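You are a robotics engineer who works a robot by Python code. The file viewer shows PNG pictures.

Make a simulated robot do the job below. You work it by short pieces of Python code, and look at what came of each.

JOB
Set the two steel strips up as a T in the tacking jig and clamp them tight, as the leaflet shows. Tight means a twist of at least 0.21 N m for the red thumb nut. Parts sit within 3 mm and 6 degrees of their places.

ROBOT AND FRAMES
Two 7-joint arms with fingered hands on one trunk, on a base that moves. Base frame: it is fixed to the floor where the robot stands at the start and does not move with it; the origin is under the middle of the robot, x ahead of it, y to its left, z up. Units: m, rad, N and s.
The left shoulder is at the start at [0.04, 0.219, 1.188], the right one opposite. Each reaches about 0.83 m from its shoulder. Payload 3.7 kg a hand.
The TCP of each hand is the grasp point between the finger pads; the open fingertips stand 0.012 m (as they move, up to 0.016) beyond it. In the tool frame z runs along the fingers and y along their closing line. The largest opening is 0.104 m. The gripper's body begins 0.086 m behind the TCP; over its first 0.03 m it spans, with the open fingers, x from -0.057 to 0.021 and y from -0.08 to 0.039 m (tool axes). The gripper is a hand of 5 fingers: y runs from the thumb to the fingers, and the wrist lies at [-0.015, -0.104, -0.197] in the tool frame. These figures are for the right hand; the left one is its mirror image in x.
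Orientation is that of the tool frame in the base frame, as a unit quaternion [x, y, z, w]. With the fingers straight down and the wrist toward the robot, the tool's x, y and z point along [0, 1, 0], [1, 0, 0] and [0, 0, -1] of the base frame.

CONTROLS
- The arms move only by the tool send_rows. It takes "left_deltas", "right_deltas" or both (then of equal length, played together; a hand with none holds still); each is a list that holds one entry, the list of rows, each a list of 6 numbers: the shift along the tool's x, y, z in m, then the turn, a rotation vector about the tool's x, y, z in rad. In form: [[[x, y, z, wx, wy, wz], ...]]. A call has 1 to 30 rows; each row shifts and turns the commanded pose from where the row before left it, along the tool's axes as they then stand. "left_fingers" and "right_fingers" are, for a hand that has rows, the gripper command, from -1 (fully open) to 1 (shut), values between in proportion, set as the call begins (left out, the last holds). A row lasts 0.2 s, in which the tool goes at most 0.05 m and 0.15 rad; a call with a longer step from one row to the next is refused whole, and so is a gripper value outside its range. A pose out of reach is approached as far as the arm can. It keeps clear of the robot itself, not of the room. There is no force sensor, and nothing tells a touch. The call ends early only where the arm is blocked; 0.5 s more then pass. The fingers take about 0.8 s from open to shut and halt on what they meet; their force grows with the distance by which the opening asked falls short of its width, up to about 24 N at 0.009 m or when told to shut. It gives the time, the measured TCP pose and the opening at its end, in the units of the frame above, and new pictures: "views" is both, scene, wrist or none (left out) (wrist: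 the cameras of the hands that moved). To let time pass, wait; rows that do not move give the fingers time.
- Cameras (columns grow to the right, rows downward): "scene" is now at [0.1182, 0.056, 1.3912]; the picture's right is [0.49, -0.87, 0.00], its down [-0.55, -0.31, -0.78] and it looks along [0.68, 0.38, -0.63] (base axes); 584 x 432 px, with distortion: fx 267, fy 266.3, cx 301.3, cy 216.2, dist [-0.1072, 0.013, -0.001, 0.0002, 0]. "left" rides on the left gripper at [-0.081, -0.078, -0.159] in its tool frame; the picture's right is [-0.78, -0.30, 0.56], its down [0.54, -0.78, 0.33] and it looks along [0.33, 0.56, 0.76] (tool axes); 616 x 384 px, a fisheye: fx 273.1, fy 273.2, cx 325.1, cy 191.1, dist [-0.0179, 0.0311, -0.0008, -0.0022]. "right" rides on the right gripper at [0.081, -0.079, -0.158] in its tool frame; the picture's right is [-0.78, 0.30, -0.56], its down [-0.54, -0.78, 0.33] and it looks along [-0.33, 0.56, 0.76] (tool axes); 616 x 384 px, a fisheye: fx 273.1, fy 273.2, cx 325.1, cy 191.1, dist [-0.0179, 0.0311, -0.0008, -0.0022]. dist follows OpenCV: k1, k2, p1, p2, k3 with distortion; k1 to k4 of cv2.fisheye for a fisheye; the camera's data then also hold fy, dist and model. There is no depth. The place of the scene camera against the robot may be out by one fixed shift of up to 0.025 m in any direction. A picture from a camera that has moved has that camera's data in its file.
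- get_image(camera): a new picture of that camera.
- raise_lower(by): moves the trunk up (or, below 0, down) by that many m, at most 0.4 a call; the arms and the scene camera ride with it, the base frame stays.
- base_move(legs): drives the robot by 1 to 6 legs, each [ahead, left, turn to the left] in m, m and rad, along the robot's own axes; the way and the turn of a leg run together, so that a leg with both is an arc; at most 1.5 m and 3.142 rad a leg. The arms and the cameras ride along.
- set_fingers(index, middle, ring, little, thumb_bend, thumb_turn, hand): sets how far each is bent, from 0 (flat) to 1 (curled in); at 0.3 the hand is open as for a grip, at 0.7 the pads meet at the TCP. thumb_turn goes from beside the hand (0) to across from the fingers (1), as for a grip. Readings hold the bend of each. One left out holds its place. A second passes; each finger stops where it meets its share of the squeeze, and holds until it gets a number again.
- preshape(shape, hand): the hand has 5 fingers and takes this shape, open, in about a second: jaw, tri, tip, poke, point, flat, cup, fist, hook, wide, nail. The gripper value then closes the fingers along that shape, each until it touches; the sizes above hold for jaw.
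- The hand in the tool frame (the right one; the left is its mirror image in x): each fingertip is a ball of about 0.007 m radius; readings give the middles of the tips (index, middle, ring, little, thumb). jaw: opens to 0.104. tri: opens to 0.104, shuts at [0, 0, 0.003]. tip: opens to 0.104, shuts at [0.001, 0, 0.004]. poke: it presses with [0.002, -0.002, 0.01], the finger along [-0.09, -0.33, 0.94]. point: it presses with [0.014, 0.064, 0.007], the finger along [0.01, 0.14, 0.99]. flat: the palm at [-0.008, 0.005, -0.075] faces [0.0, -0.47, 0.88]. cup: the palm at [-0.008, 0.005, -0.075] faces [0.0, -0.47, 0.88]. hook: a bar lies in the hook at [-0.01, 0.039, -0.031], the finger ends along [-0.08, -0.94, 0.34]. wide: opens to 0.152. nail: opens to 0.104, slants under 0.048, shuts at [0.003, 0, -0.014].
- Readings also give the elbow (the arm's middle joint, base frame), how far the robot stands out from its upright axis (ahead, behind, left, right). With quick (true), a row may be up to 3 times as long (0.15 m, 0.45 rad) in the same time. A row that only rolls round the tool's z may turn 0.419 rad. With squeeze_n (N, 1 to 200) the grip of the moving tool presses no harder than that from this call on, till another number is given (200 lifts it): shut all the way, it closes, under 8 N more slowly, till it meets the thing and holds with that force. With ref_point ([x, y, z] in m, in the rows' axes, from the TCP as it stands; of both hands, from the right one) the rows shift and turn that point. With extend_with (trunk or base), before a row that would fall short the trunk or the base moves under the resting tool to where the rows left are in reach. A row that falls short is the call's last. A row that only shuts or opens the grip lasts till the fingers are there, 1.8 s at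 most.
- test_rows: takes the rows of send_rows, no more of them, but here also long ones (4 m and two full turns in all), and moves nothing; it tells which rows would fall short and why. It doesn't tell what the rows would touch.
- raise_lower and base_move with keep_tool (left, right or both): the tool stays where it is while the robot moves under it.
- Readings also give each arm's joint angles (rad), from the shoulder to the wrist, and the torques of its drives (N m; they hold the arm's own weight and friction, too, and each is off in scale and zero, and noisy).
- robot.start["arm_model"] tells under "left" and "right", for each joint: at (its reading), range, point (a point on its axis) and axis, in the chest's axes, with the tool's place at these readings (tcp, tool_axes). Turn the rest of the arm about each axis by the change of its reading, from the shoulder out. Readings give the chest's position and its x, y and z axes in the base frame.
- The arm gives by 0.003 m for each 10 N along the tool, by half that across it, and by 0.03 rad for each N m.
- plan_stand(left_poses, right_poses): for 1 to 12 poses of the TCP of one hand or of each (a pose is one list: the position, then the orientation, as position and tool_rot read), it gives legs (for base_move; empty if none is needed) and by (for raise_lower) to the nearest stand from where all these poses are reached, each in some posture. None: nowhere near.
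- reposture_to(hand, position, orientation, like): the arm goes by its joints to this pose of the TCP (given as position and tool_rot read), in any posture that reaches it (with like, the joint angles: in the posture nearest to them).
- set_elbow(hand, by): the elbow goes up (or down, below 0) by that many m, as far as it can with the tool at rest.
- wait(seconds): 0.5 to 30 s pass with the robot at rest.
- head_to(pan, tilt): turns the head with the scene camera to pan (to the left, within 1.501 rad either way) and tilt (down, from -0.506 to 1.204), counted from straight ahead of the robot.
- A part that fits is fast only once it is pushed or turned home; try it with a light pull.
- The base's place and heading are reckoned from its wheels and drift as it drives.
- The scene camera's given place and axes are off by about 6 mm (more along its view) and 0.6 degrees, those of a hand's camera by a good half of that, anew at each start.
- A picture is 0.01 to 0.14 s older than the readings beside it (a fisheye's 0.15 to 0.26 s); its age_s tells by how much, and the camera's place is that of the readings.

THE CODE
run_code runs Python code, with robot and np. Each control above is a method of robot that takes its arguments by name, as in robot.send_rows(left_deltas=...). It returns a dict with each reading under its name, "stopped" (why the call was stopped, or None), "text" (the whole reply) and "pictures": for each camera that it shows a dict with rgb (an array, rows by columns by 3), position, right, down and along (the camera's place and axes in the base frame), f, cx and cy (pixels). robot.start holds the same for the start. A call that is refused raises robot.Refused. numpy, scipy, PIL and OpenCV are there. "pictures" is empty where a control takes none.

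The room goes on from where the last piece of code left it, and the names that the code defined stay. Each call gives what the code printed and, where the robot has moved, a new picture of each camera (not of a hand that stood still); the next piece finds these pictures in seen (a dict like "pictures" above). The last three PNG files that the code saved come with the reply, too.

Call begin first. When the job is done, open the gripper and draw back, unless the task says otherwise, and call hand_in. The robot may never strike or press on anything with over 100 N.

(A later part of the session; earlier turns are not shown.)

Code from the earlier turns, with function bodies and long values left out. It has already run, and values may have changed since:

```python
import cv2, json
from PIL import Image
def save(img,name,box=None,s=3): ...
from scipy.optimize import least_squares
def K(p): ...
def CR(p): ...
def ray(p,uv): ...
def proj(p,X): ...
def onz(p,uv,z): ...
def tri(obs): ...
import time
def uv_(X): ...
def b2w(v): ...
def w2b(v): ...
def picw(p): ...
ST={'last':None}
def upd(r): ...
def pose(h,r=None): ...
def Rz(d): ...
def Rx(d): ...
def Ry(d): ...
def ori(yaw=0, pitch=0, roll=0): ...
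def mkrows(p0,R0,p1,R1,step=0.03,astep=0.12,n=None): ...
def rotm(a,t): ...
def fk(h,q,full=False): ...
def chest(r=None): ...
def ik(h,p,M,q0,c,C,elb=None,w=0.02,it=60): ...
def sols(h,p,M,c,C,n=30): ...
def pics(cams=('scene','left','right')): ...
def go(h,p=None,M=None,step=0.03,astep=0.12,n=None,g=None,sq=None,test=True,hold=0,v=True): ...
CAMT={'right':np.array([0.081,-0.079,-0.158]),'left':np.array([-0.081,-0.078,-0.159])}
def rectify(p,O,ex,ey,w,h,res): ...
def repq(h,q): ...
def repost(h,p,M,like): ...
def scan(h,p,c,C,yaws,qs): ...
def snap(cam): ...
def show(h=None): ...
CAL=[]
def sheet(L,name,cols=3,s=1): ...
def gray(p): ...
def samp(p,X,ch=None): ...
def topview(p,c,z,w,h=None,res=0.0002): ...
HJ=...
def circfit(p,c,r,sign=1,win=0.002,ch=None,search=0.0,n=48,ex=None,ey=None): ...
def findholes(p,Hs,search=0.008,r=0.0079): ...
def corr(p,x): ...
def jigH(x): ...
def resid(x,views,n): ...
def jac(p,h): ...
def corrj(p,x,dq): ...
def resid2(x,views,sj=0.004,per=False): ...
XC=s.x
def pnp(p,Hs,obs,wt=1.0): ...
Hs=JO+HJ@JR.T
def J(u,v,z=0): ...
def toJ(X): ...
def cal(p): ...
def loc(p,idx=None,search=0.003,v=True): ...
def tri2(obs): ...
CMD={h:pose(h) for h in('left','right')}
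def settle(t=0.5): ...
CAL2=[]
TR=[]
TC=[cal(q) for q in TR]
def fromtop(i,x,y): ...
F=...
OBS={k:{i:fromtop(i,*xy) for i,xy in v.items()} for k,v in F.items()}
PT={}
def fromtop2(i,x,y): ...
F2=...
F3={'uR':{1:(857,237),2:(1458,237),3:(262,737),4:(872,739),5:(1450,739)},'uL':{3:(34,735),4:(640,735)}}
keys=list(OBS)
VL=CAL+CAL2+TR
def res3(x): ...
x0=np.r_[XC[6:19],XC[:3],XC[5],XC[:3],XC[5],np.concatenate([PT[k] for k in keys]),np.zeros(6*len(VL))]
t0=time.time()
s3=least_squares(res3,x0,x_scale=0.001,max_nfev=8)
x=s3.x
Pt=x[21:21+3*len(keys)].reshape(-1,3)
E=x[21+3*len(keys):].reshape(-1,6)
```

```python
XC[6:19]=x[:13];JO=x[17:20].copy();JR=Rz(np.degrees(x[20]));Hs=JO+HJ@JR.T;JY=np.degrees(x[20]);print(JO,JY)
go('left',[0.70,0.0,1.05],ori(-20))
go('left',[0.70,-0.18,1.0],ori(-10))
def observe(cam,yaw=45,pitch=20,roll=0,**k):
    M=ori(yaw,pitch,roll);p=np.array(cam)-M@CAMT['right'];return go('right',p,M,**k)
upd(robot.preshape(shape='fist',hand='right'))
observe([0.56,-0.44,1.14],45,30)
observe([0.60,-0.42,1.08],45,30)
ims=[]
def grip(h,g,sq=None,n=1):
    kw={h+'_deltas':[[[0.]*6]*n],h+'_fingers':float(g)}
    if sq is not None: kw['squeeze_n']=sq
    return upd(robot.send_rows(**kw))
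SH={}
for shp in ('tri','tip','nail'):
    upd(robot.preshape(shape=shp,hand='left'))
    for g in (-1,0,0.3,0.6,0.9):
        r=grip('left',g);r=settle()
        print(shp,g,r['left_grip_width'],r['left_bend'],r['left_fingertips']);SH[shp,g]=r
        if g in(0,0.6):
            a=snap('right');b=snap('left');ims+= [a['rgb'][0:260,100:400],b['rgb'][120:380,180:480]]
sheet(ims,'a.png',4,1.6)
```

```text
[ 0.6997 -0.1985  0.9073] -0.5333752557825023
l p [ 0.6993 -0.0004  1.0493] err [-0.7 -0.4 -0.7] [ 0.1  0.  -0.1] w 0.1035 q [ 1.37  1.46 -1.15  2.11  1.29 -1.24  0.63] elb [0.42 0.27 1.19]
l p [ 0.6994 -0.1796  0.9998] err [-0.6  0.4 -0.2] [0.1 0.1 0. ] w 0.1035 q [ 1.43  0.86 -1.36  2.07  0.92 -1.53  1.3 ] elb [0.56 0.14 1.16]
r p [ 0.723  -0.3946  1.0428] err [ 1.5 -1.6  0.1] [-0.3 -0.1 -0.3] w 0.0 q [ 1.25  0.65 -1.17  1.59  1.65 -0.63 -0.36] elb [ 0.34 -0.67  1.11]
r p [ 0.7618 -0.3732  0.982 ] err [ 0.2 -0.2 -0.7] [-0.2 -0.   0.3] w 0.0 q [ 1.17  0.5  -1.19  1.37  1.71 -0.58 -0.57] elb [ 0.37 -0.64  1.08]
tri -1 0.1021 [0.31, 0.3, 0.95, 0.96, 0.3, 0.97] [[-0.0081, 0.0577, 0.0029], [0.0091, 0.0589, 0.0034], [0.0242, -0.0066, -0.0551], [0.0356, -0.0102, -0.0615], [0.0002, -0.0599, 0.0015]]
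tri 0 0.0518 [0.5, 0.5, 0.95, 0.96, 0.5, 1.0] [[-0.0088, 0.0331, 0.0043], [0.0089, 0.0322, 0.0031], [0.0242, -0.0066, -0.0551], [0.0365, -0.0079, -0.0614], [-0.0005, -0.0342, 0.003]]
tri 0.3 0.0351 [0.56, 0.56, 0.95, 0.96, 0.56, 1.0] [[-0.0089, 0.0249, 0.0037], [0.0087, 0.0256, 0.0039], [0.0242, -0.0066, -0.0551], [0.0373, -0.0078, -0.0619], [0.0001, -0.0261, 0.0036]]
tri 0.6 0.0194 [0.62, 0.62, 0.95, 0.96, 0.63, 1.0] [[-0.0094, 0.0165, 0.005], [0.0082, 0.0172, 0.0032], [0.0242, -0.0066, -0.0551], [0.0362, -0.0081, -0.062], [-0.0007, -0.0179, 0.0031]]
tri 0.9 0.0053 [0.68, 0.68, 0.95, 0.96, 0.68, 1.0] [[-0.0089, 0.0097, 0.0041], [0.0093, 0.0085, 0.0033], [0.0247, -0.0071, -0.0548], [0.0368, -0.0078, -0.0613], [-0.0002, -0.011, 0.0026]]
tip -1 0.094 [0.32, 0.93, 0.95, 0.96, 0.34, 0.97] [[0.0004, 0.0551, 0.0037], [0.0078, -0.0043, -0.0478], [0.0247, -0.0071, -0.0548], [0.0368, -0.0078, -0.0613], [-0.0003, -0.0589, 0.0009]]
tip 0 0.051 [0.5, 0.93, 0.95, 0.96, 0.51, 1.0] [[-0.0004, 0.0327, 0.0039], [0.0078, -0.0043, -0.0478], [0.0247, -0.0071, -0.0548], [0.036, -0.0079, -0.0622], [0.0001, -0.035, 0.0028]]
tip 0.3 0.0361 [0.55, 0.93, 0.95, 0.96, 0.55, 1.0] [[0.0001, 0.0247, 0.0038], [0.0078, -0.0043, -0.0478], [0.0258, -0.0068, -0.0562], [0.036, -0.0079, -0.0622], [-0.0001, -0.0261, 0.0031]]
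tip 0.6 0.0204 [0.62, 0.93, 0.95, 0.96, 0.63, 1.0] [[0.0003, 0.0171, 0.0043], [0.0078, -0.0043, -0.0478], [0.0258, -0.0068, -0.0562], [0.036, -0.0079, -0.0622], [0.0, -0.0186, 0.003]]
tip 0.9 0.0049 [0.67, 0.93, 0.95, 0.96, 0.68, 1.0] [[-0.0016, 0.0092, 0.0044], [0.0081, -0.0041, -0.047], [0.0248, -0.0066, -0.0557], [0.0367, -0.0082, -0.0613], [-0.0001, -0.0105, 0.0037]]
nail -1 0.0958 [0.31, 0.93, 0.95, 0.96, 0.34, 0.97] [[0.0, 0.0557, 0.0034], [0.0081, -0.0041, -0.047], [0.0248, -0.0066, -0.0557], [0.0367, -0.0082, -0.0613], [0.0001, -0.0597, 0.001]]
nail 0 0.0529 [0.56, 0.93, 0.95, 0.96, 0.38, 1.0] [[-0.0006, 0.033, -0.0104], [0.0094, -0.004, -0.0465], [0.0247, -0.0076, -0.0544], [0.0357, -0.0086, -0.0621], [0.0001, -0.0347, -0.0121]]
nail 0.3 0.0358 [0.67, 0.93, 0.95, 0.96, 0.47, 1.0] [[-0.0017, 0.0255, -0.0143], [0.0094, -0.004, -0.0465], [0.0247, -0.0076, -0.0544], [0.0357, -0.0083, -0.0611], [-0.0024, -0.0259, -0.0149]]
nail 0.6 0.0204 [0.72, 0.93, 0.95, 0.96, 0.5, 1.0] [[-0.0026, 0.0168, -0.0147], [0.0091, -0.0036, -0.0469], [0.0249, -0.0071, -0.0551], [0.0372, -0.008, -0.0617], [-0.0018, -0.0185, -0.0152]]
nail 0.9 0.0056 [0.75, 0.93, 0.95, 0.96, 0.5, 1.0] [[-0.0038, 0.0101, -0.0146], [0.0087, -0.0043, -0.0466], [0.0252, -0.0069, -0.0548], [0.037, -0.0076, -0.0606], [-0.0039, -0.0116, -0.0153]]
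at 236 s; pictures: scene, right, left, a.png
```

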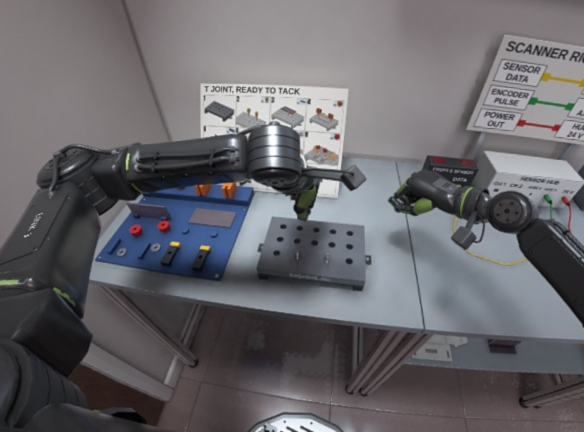

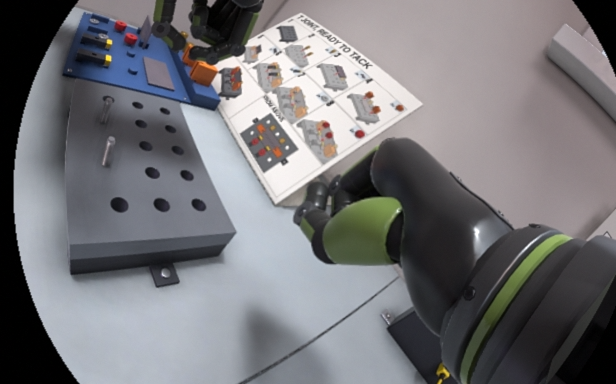

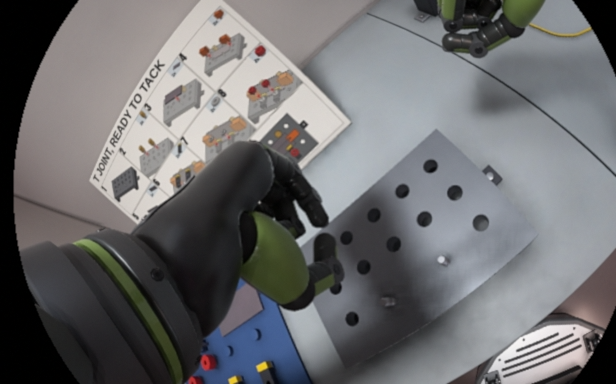

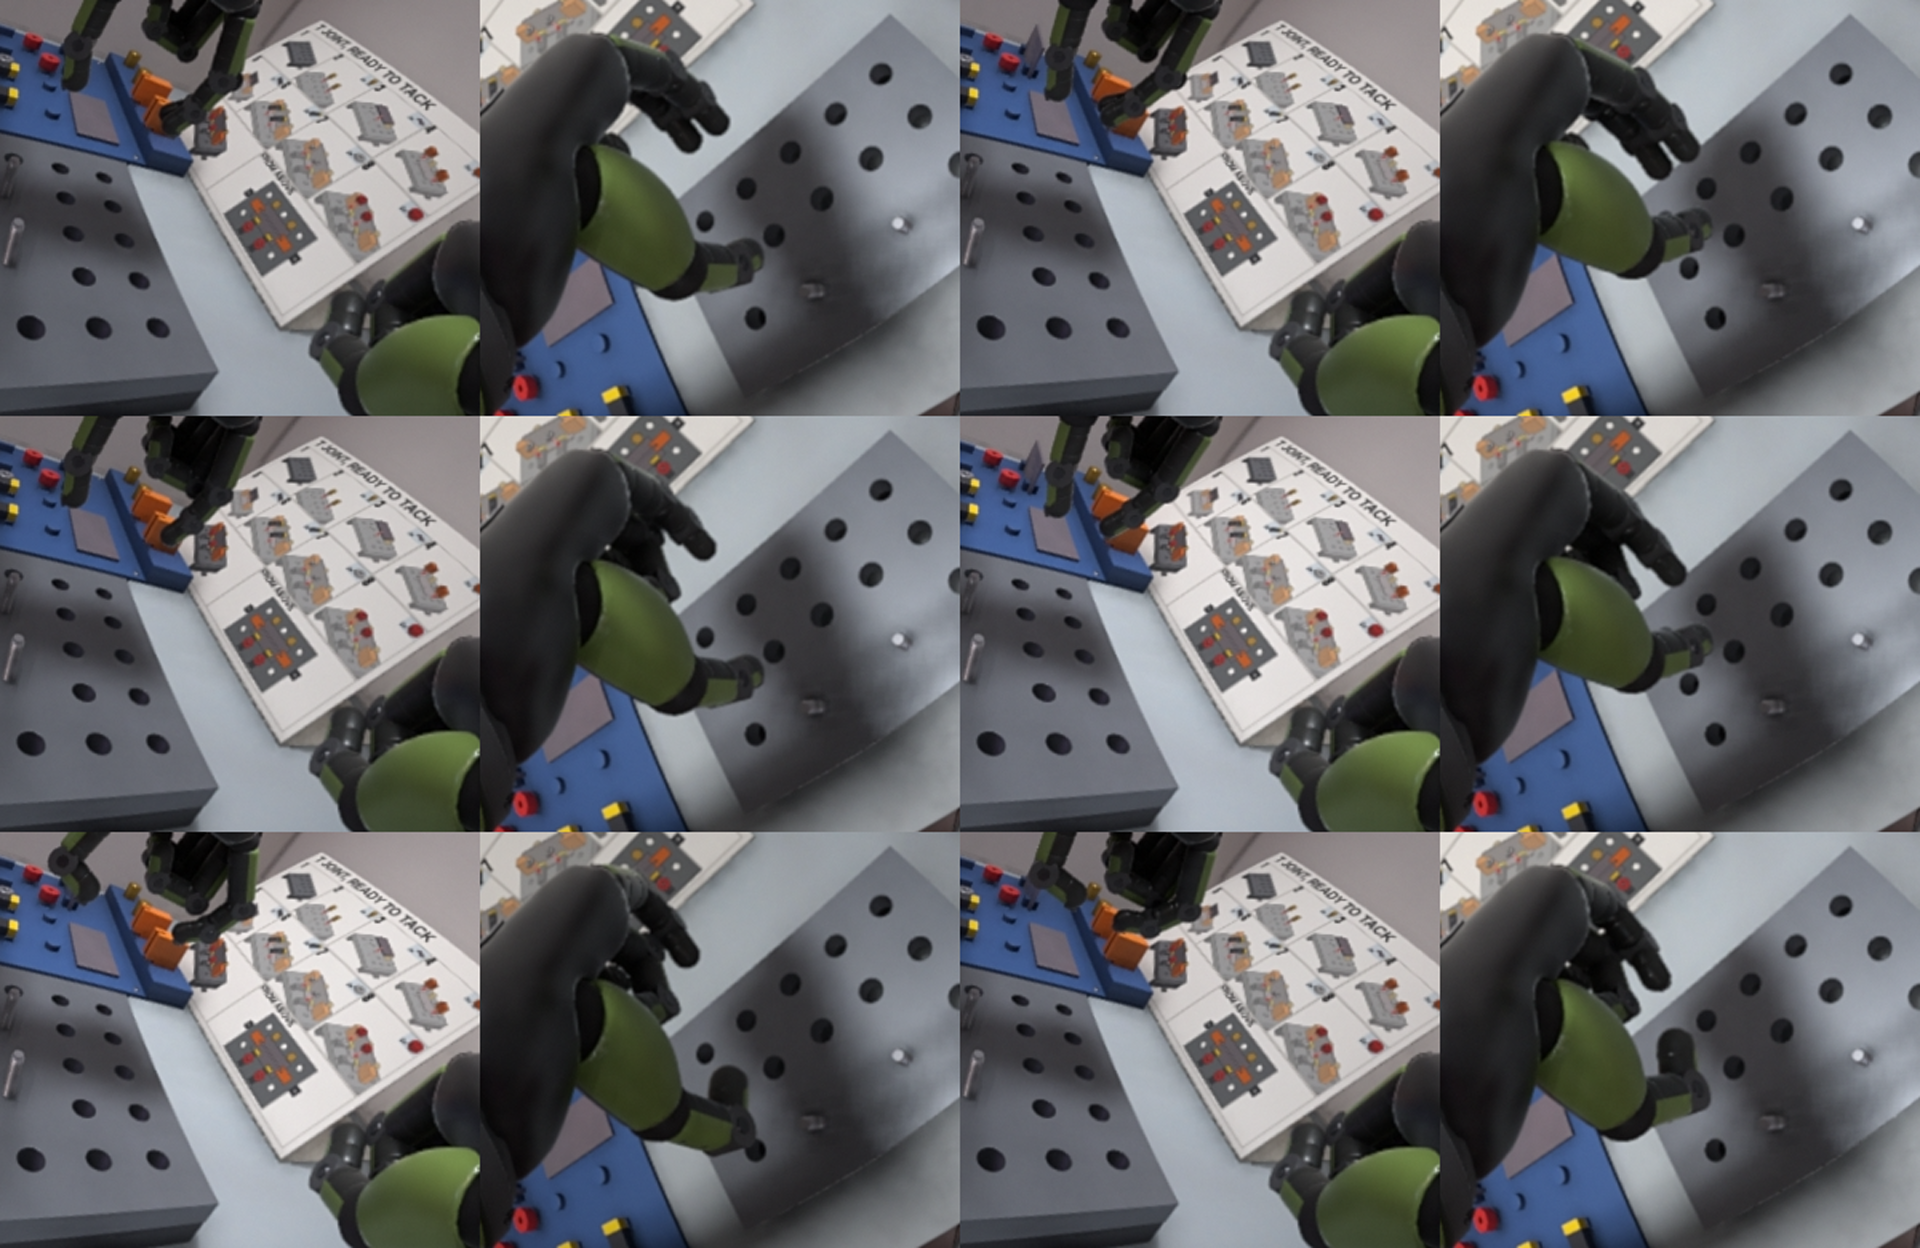

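```python
upd(robot.preshape(shape='tri',hand='left'));grip('left',0.2)
go('left',J(0.03,-0.02,0.04),ori(-40))
settle();a=loc(snap('right'));b=loc(snap('left'))
def tips(h='left',r=None):
    r=r or ST['last'];p,M=pose(h,r);return p+np.array(r[h+'_fingertips'])@M.T
def vcam(p,X,half=0.04,n=480,up=(0,0,1)):
    # virtual pinhole view centred on X with world-up; half = half width in m at X
    d=np.asarray(X)-p['position'];D=np.linalg.norm(d);z=d/D;x=np.cross(z,up);x/=np.linalg.norm(x);y=np.cross(z,x)
    q=dict(position=p['position'],right=x,down=y,along=z,f=n/2*D/half,fy=n/2*D/half,cx=n/2,cy=n/2,dist=np.zeros(5),model='radial')
    res=2*half/n
    q['rgb']=rectify(p,np.asarray(X)-x*half-y*half,x,y,2*half-res/2,2*half-res/2,res);return q
def bright(im,gam=0.65): return (255*(im/255.)**gam).astype(np.uint8)
def draw(q,im,pts,col=(0,255,0),closed=True):
    uv=proj(q,pts).reshape(-1,2)
    cv2.polylines(im,[np.round(uv*16).astype(np.int32)],closed,col,1,cv2.LINE_AA,4)
def circ(c,r,ex=(1,0,0),ey=(0,1,0),n=40):
    an=np.arange(n)*2*np.pi/n;return np.asarray(c)+r*(np.cos(an)[:,None]*np.asarray(ex)+np.sin(an)[:,None]*np.asarray(ey))
def ball(q,im,c,r,col=(0,255,0)): draw(q,im,circ(c,r,q['right'],q['down']),col)
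ims=[]
for p in (a,b):
    q=vcam(p,pose('left')[0],0.05,800);im=bright(q['rgb'])
    for t in tips()[[0,1,4]]: ball(q,im,t,0.007)
    ims.append(im)
sheet(ims,'a.png',2)
```

```text
l p [ 0.7292 -0.2189  0.9465] err [-0.3 -0.2 -0.8] [-0.1 -0.1 -0.1] w 0.0411 q [ 1.33  0.84 -1.39  1.86  1.02 -1.09  0.69] elb [0.56 0.14 1.14]
right holes [2, 3, 4, 6, 7, 8, 9, 11] rms 0.05 [ 4.9  3.5  1.  -1.2 -0.7 -0.2]
left holes [0, 3, 4, 5, 6, 7, 8, 9, 11] rms 0.06 [ 0.6 -0.4  1.1 -0.9  0.  -1.7]
at 241 s; pictures: scene, left, a.png
```

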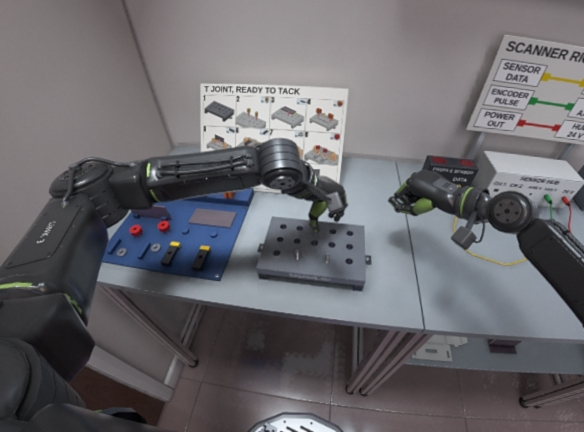

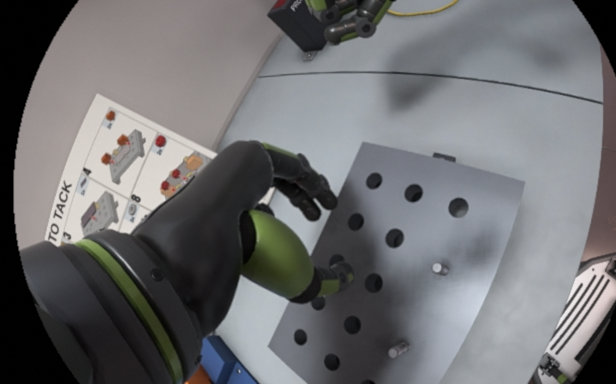

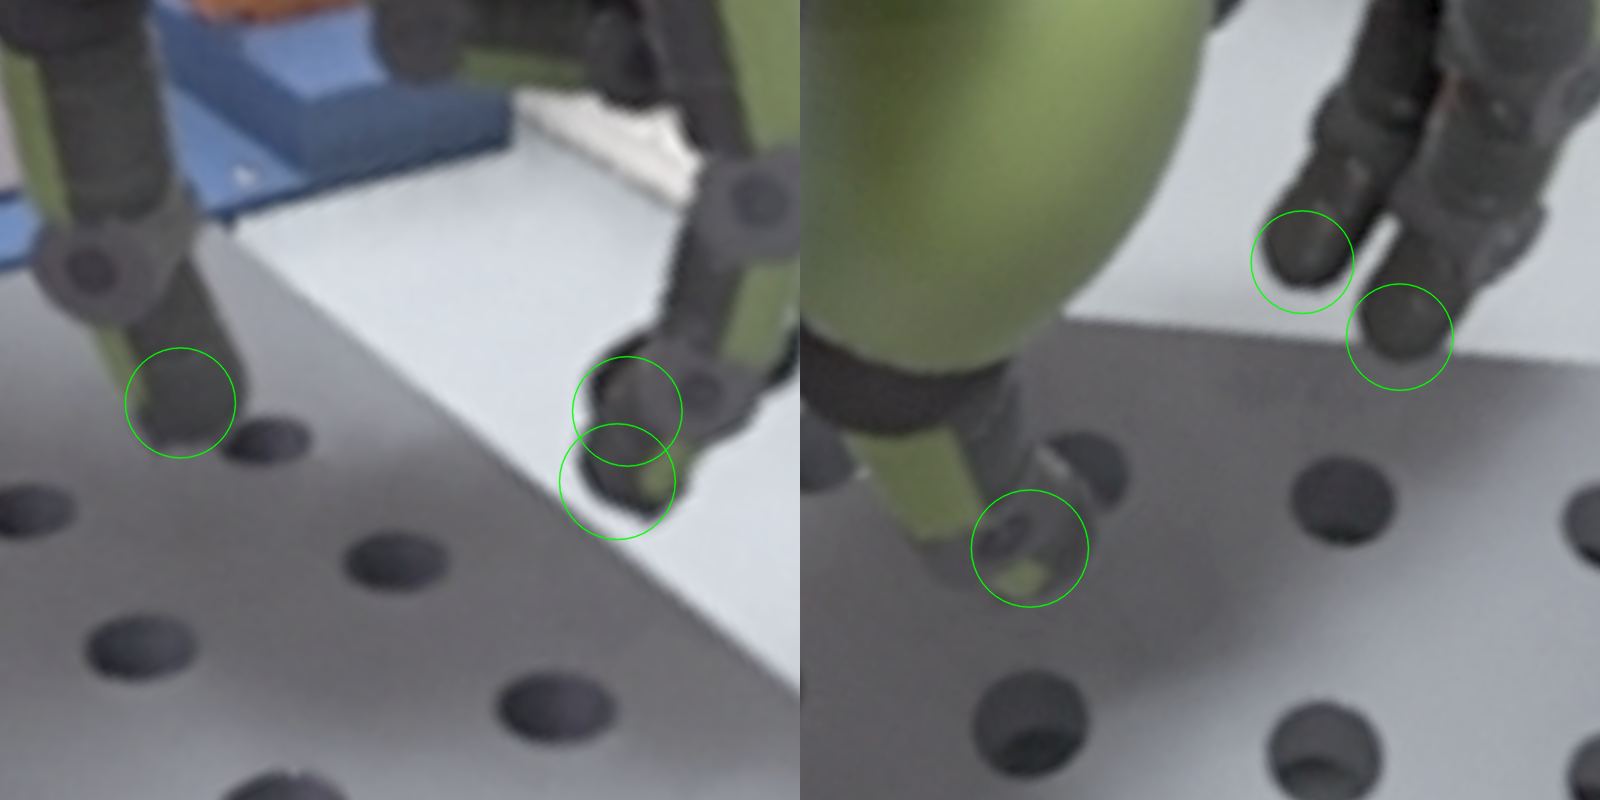

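```python
def G(w): return float(np.clip(1-w/0.052,-1,1))
OFFT=np.array([0,0.0012,-0.0015])  # true grasp point relative to reported, tool axes
def at(X,M,tool=(0,0,0)): return np.asarray(X,float)-M@(OFFT+np.asarray(tool,float))
def cyl(q,im,top,r,h,col=(0,255,0),ax=(0,0,1)):
    ax=np.asarray(ax,float);ax=ax/np.linalg.norm(ax);ex=np.cross(ax,top-q['position']);ex/=np.linalg.norm(ex);ey=np.cross(ax,ex)
    draw(q,im,circ(top,r,ex,ey),col);draw(q,im,circ(top-ax*h,r,ex,ey),col)
    for s in(-1,1): draw(q,im,[top+s*r*ex,top+s*r*ex-ax*h],col,False)
go('left',dict(p=0) and pose('left')[0]+[0,0,0.06],v=False)
go('left',[0.80,0.12,1.02],ori(0),v=False)
M=ori(0);go('left',at(PT['p1']+[0,0,0.025],M,(0,0.0006,0)),M,g=G(0.044))
settle();b=cal(snap('left'))
q=vcam(b,PT['p1'],0.05,800);im=bright(q['rgb']);cyl(q,im,PT['p1'],0.012,0.025)
Image.fromarray(im).save('a.png')
```

```text
l p [0.8695 0.2162 0.9344] err [ 0.9  1.4 -3.9] [-0.2  0.  -0.3] w 0.0436 q [ 1.26  1.28 -1.31  1.09  1.43 -0.85  0.13] elb [0.47 0.24 1.16]
at 247 s; pictures: scene, left, a.png
```

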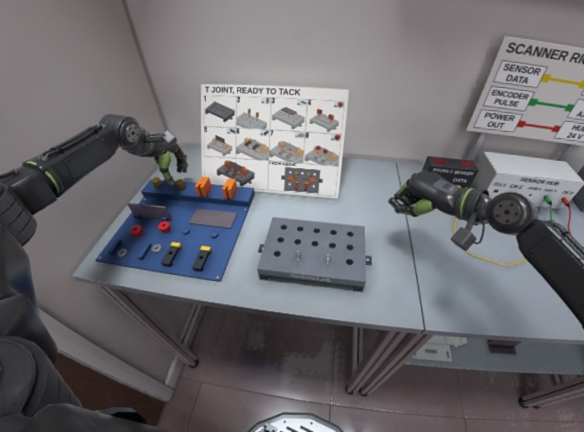

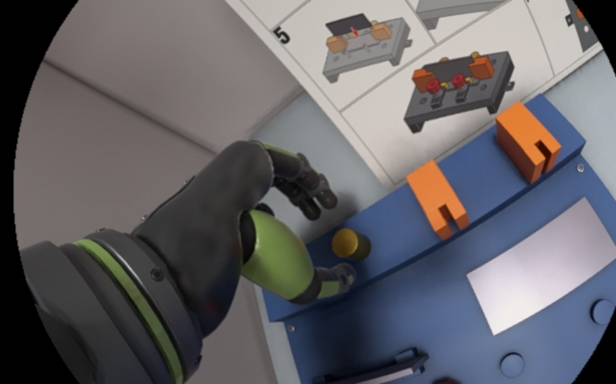

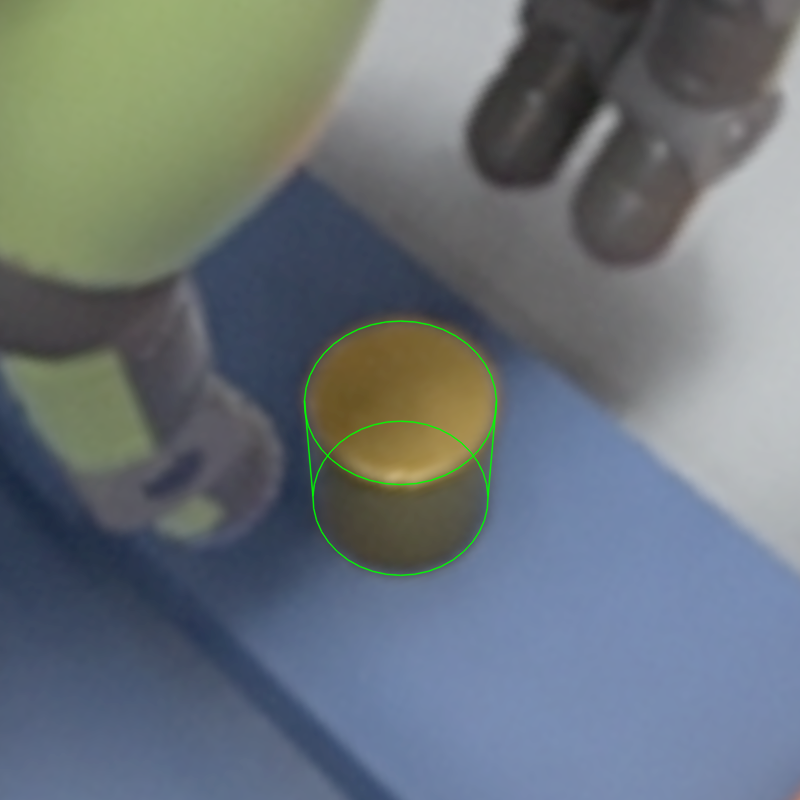

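```python
BIAS={'left':np.zeros(3),'right':np.zeros(3)}
def fine(h,p,M=None,tol=0.0009,tries=2,**k):
    # go to p so that the reading equals p
    p=np.asarray(p,float);M=CMD[h][1] if M is None else M
    if not go(h,p+BIAS[h],M,v=False,**k): return False
    for i in range(tries):
        settle();e=pose(h)[0]-p
        if np.abs(e).max()<tol: break
        if np.abs(e).max()>0.007: print('large error',e);break
        BIAS[h]=BIAS[h]-e*0.85;go(h,p+BIAS[h],M,v=False,test=False)
    e=pose(h)[0]-p;print(h[0],'at',pose(h)[0],'err',np.round(e*1000,1),'bias',np.round(BIAS[h]*1000,1),'w',ST['last'][h+'_grip_width'])
    return True
def rel(h,d,**k): return go(h,CMD[h][0]+np.asarray(d,float),**k)
fine('left',at(PT['p1']+[0,0,0.022],M,(0,0.0006,0)),M)
fine('left',at(PT['p1']+[0,0,-0.008],M,(0,0.0006,0)),M,step=0.01)
b0=cal(snap('left'))
r=grip('left',1,sq=14);r=settle();print(r['left_grip_width'],r['left_fingertips'],r['left_bend']);show('left')
b=cal(snap('left'))
ims=[]
for bb in (b0,b):
    q=vcam(bb,PT['p1'],0.04,700);im=bright(q['rgb']);cyl(q,im,PT['p1'],0.012,0.025);ims.append(im)
sheet(ims,'a.png',2)
```

```text
l at [0.8697 0.2151 0.9345] err [ 1.1  0.2 -0.8] bias [ 0.3 -0.7  1.6] w 0.0436
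l at [0.8685 0.2142 0.9056] err [-0.1 -0.7  0.3] bias [-0.5 -0.6  0.4] w 0.0436
0.016 [[-0.0083, 0.0129, 0.0044], [0.0095, 0.0129, 0.0032], [0.0249, -0.0071, -0.064], [0.0359, -0.0076, -0.0693], [-0.0002, -0.0181, 0.0024]] [0.65, 0.65, 1.0, 1.0, 0.62, 1.0]
l p [0.8688 0.214  0.9053] err [ 0.7 -0.2 -0.4] [-0.2  0.  -0.3] w 0.016 q [ 1.19  1.26 -1.32  1.08  1.44 -0.77  0.13] elb [0.47 0.24 1.15]
at 256 s; pictures: scene, left, a.png
```

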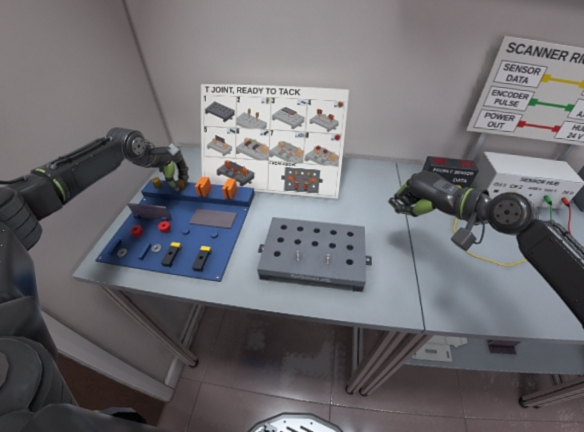

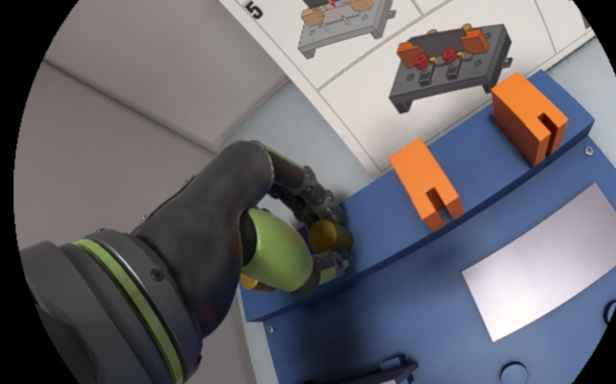

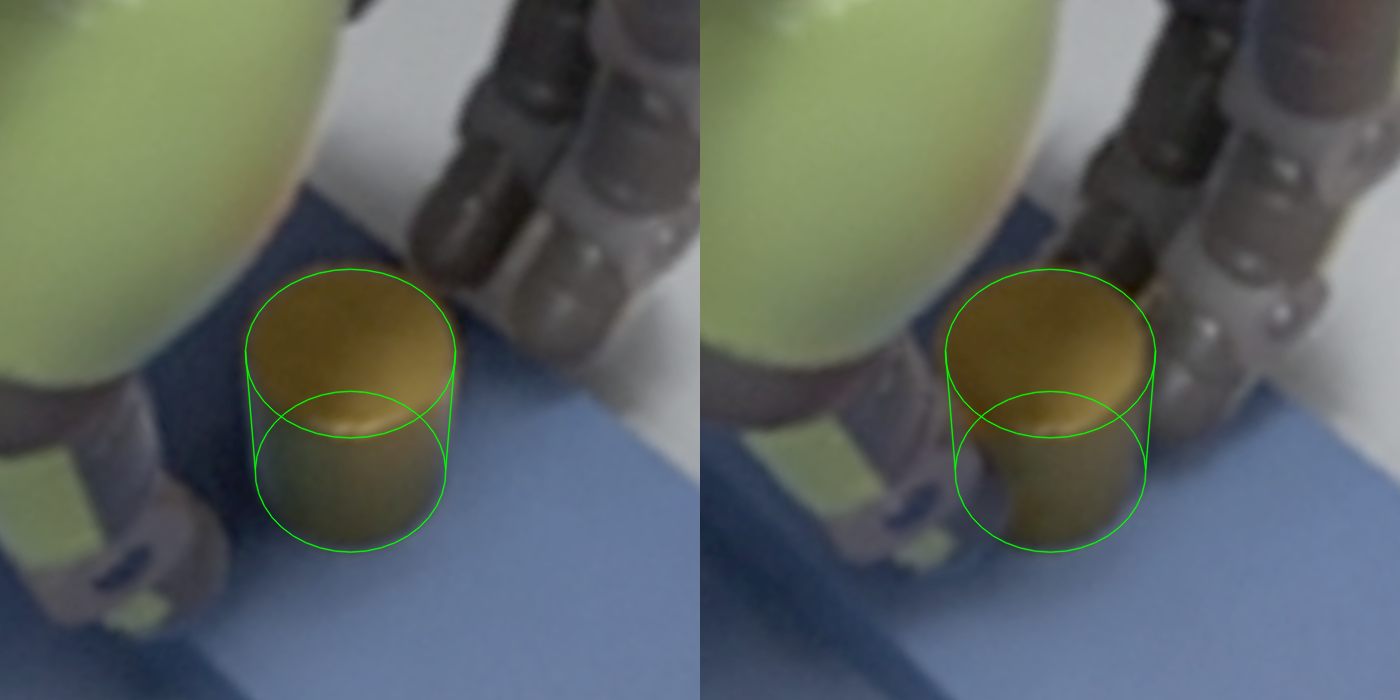

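```python
rel('left',[0,0,0.012],step=0.004);rel('left',[0,0,0.035],step=0.008)
r=settle();print(r['left_grip_width'],r['left_fingertips'])
b1=cal(snap('left'))
X=pose('left')[0]+[0.0018,0,0.0095]
q=vcam(b1,X,0.04,700);im=bright(q['rgb']);cyl(q,im,X,0.012,0.025);Image.fromarray(im).save('a.png')
```

```text
l p [0.8692 0.2157 0.9166] err [ 1.1  1.5 -1.1] [-0.3 -0.  -0.2] w 0.0159 q [ 1.2   1.27 -1.31  1.09  1.44 -0.8   0.14] elb [0.47 0.24 1.15]
l p [0.868  0.2159 0.9515] err [-0.2  1.6 -1.2] [-0.2  0.  -0.2] w 0.0155 q [ 1.26  1.29 -1.27  1.11  1.41 -0.89  0.14] elb [0.47 0.24 1.16]
0.0155 [[-0.0094, 0.0122, 0.0043], [0.0091, 0.0136, 0.0041], [0.025, -0.0055, -0.0663], [0.0362, -0.0061, -0.0711], [0.0001, -0.0167, 0.0034]]
at 259 s; pictures: scene, left, a.png
```

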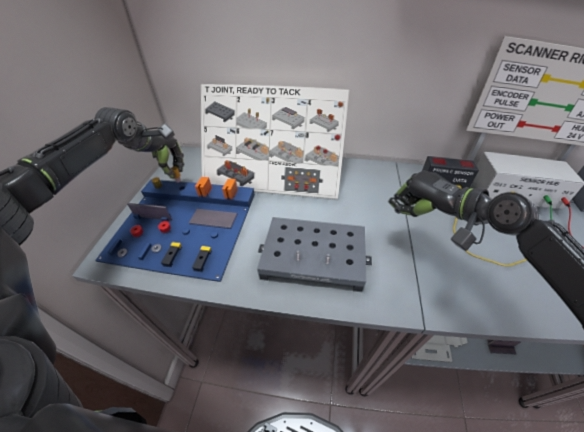

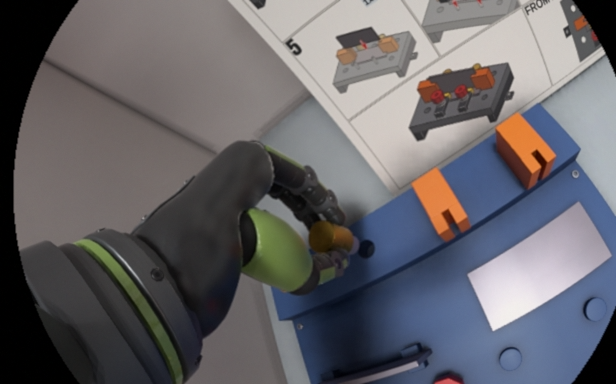

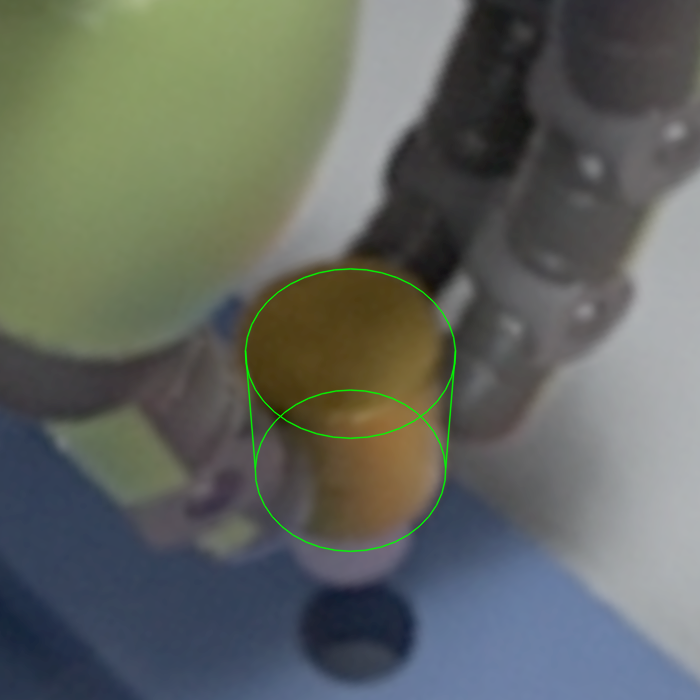

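```python
go('left',[0.80,0.16,1.01],ori(-10),v=False)
M=ori(-40)
go('left',J(0.04,-0.04,0.10),M,v=False)
fine('left',J(0.04,-0.04,0.045),M,step=0.015)
def two(X,half=0.04,n=800,idx=None):
    a=loc(snap('right'),idx,search=0.005);b=loc(snap('left'),idx)
    return a,b,vcam(a,X,half,n),vcam(b,X,half,n)
X=J(0.04,-0.04,0.025)
a,b,qa,qb=two(X)
top=pose('left')[0]+[0,0,0.0095]
ims=[]
for q in(qa,qb):
    im=bright(q['rgb']);cyl(q,im,top,0.012,0.025);cyl(q,im,top-[0,0,0.025],0.0075,0.018,(255,255,0));draw(q,im,circ(Hs[3],0.008),(0,255,255));ims.append(im)
sheet(ims,'a.png',2)
```

```text
l at [ 0.7388 -0.2382  0.953 ] err [-0.6  0.7  0.7] bias [ 0.5 -0.5  0.5] w 0.0148
right holes [2, 3, 4, 6, 7, 8, 9, 11] rms 0.06 [ 5.2  2.9  0.4 -3.   1.8  1.1]
left holes [0, 1, 2, 4, 6, 7, 8, 9, 11] rms 0.05 [ 1.5 -0.3  0.2 -2.5 -0.8 -1.4]
at 267 s; pictures: scene, left, a.png
```

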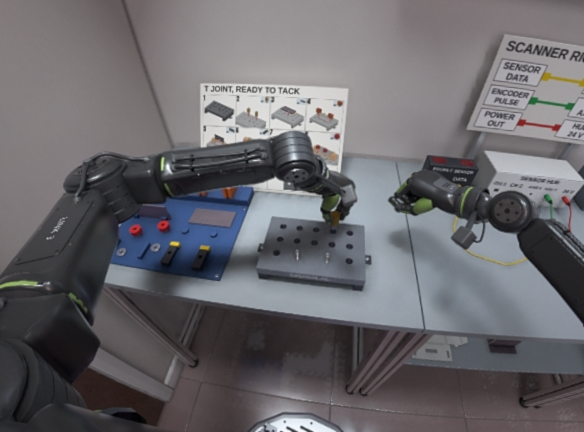

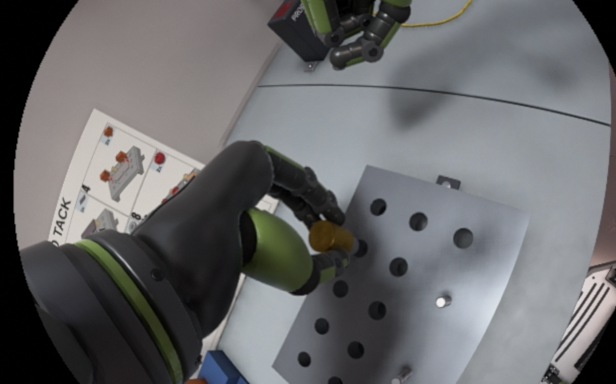

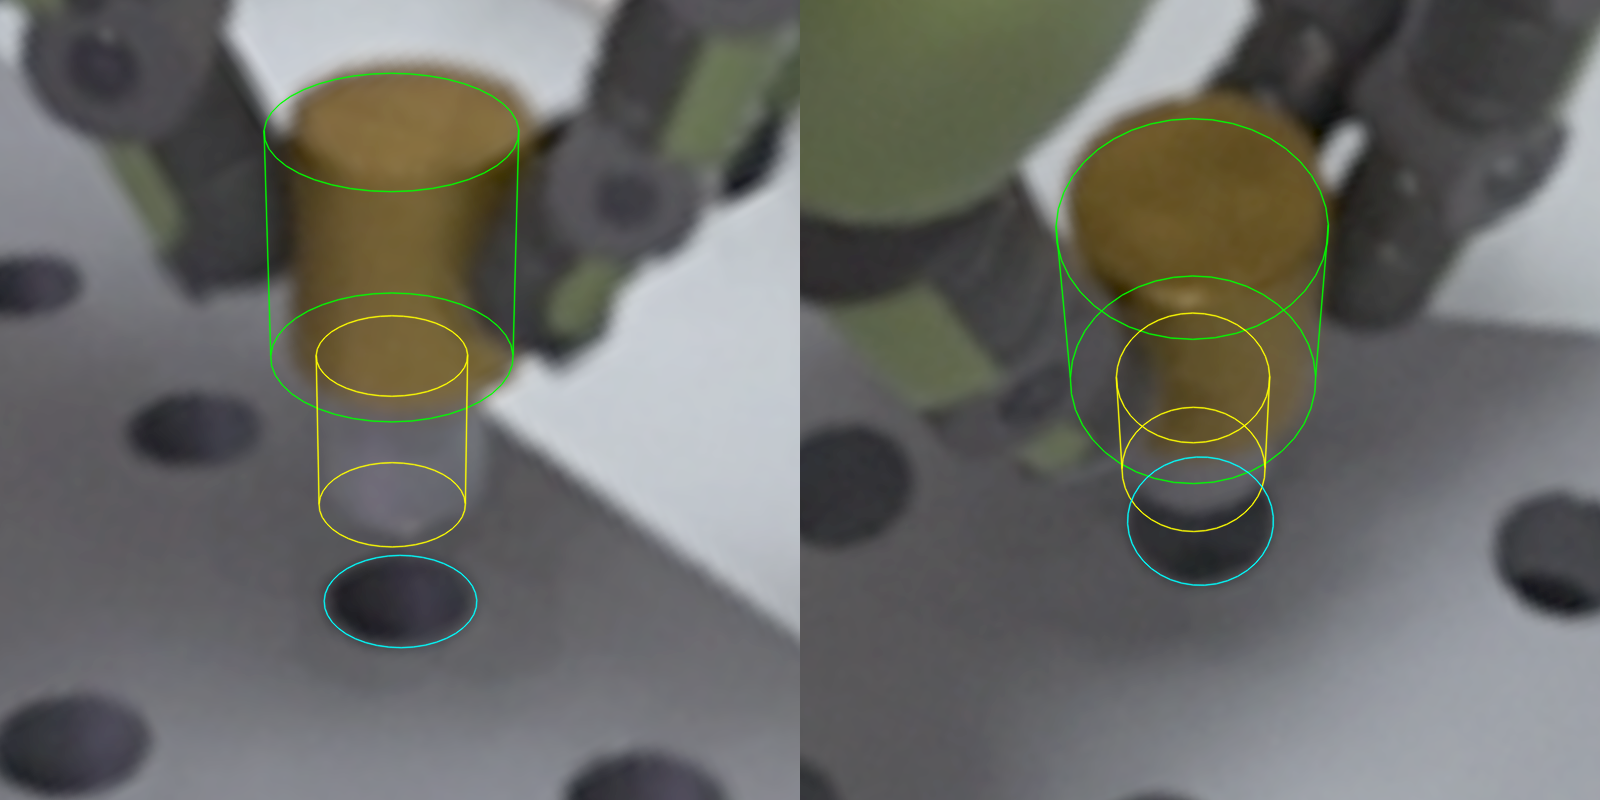

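```python
def pk(ua,ub,n=800,v=True):
    X,e=tri([(qa,ua),(qb,(ub[0]-n,ub[1]))])
    if v: print(np.round(toJ(X)*1000,1),e)
    return X
t=pk((413,118),(1198,203));s_=pk((402,495),(1193,453))
d=Hs[3]-(s_*0.7+t*0.3);d[2]=-(s_[2]-JO[2]-0.003);print(d)
rel('left',d,step=0.004);settle()
a,b,qa,qb=two(J(0.04,-0.04,0.02))
def ovpin(top,ax=(0,0,1),hole=None,name='a.png'):
    ims=[];ax=np.array(ax,float)/np.linalg.norm(ax)
    for q in(qa,qb):
        im=bright(q['rgb']);cyl(q,im,top,0.012,0.025,ax=ax);cyl(q,im,top-ax*0.025,0.0075,0.018,(255,255,0),ax=ax)
        if hole is not None: draw(q,im,circ(Hs[hole],0.008),(0,255,255))
        ims.append(im)
    sheet(ims+[bright(qa['rgb']),bright(qb['rgb'])],name,2)
ovpin(t+d,t-s_,3)
```

```text
[ 41.6 -39.7  55.8] [[-1.2, 1.0], [0.5, -1.6]]
[ 40.9 -39.1  12.6] [[0.5, -0.4], [-0.2, 0.6]]
[-0.0011 -0.0007 -0.0096]
l p [ 0.7384 -0.2393  0.9443] err [-0.3  0.7  1.1] [-0.1  0.1 -0.1] w 0.0148 q [ 1.34  0.77 -1.4   1.78  1.02 -1.08  0.69] elb [0.56 0.12 1.13]
right holes [2, 4, 6, 7, 8, 9, 11] rms 0.04 [ 5.1  2.9  0.3 -2.6  2.5  0.6]
left holes [0, 1, 2, 4, 6, 7, 8, 9, 11] rms 0.05 [ 0.8 -0.6 -0.5 -2.7 -0.5 -1.2]
at 268 s; pictures: scene, left, a.png
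```

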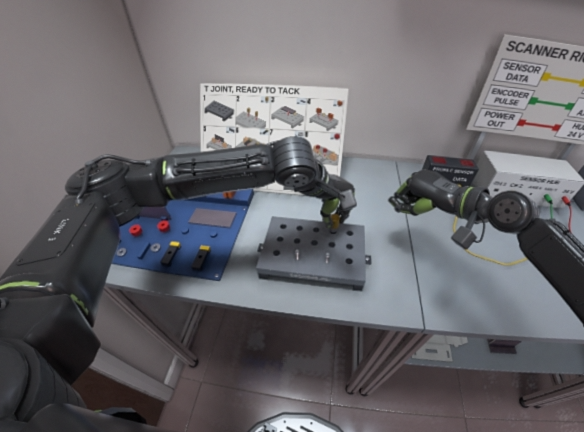

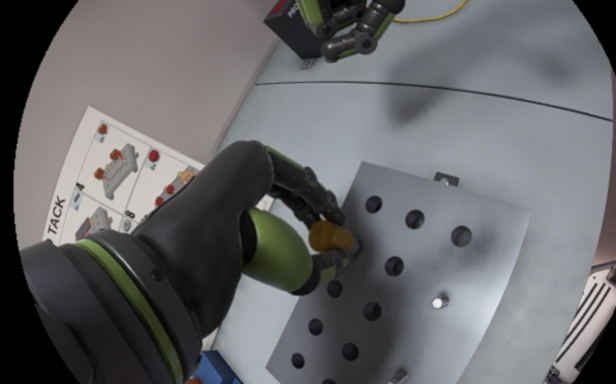

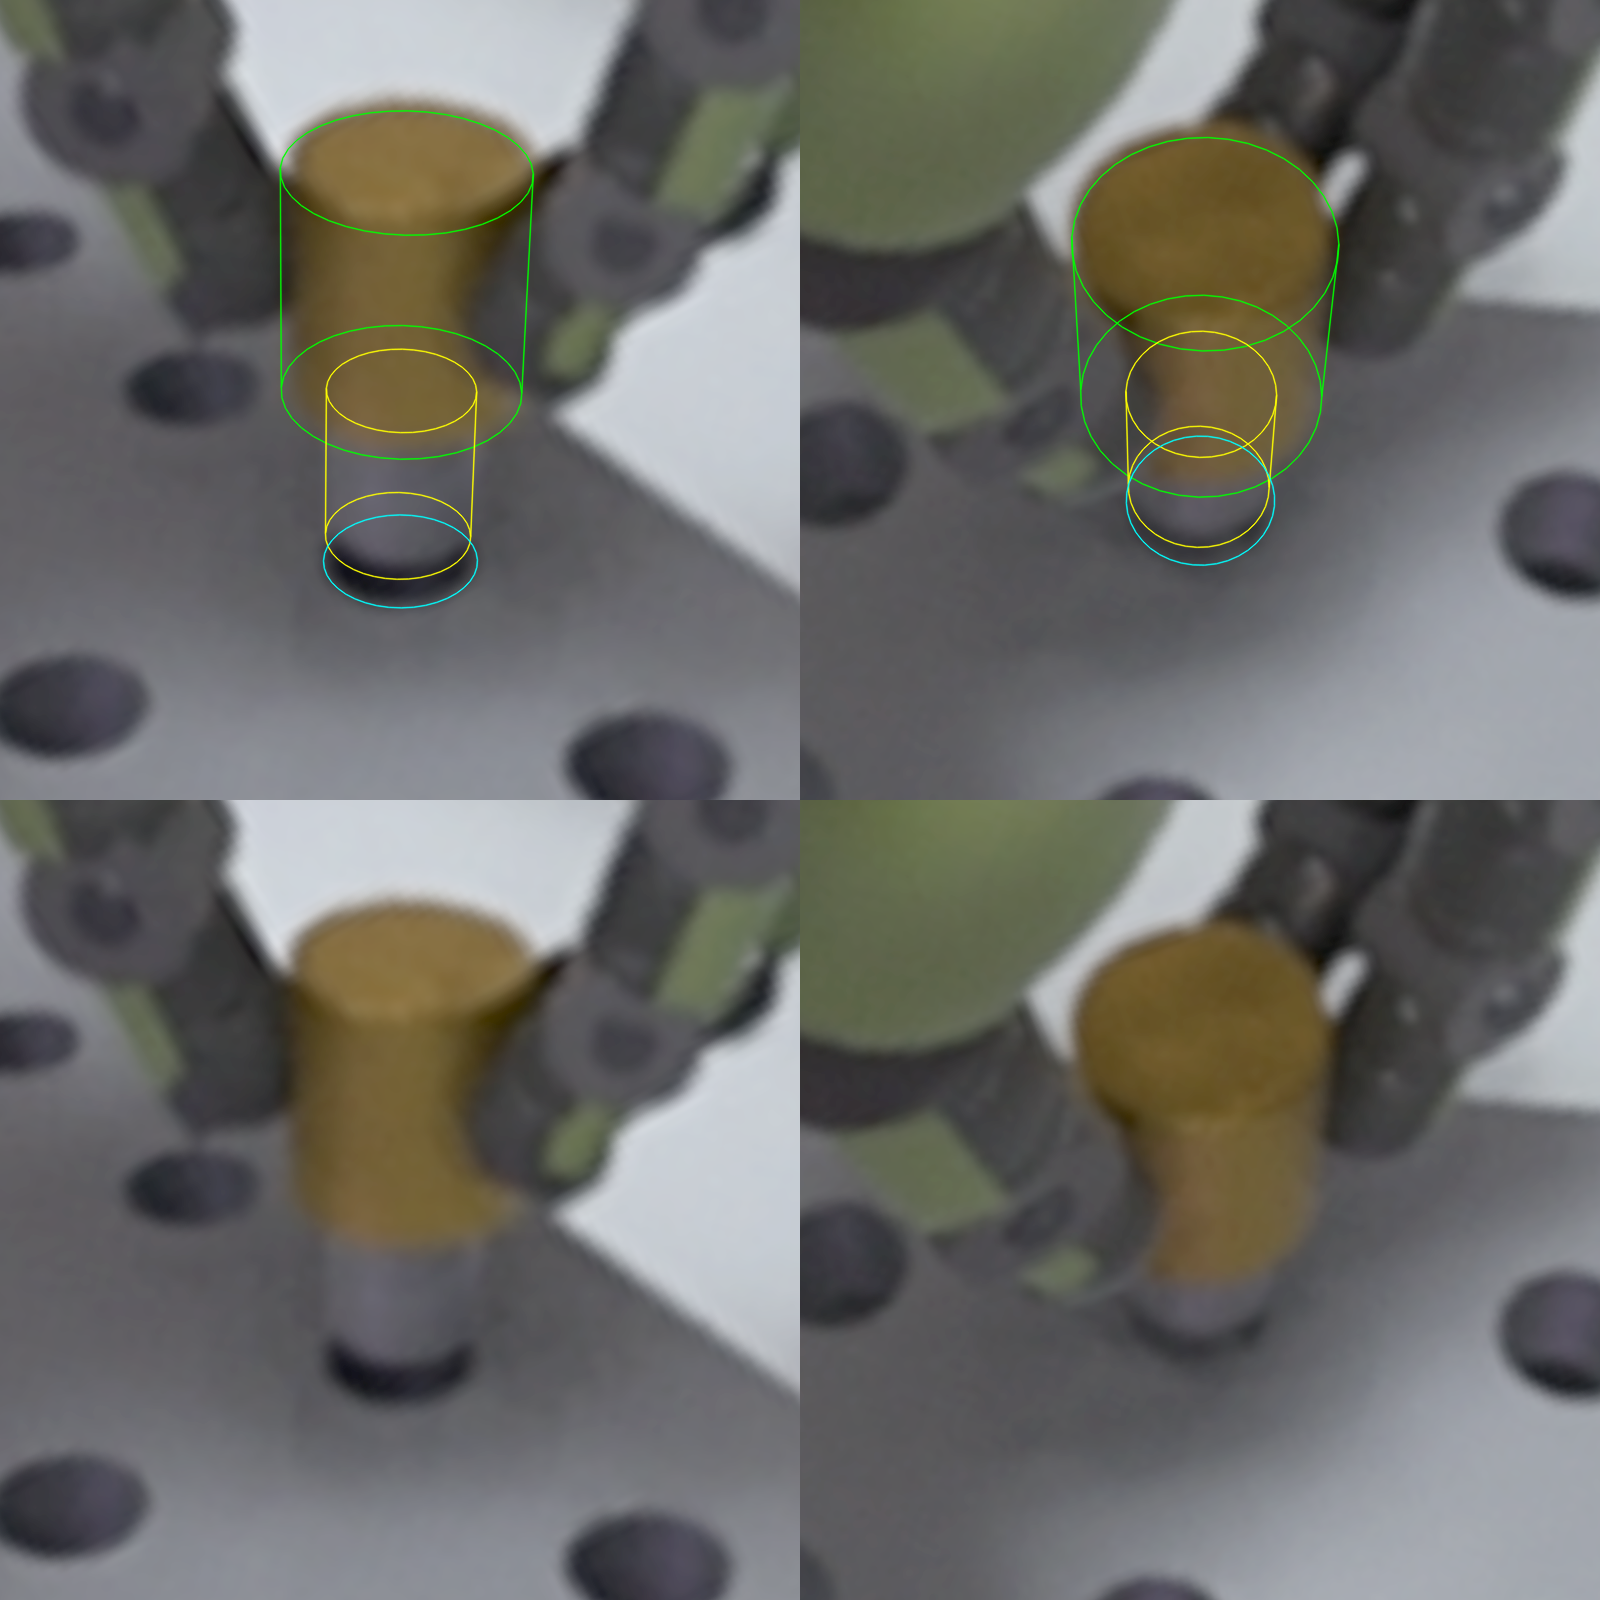

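```python
rel('left',[-0.0002,0,-0.010],step=0.002);settle();show('left')
e=pose('left')[0]-CMD['left'][0]
if e[2]<0.0025:
    rel('left',[0,0,-0.012],step=0.002);settle();show('left')
a,b,qa,qb=two(J(0.04,-0.04,0.015))
ovpin(J(0.04,-0.04,0.025))
```

```text
l p [ 0.7392 -0.2391  0.9337] err [0.7 0.9 0.5] [-0.2  0.1 -0.1] w 0.0148 q [ 1.32  0.77 -1.41  1.78  1.   -1.07  0.69] elb [0.56 0.12 1.13]
l p [ 0.7393 -0.2391  0.9338] err [0.8 0.9 0.6] [-0.2  0.1 -0.1] w 0.0152 q [ 1.32  0.77 -1.41  1.78  1.   -1.07  0.69] elb [0.56 0.12 1.13]
l p [ 0.7381 -0.2397  0.9227] err [-0.5  0.3  1.5] [-0.2  0.1 -0.1] w 0.0154 q [ 1.3   0.76 -1.41  1.77  0.97 -1.05  0.7 ] elb [0.56 0.11 1.12]
l p [ 0.7379 -0.2397  0.9226] err [-0.6  0.2  1.4] [-0.2  0.1 -0.1] w 0.0154 q [ 1.3   0.76 -1.41  1.77  0.97 -1.05  0.7 ] elb [0.56 0.11 1.12]
right holes [4, 6, 7, 8, 9, 11] rms 0.04 [ 5.1  2.6  0.1 -3.3  2.6  0.1]
left holes [0, 1, 4, 6, 7, 8, 9, 11] rms 0.04 [-0.   1.   0.9 -1.9 -0.8 -1. ]
at 272 s; pictures: scene, left, a.png
```

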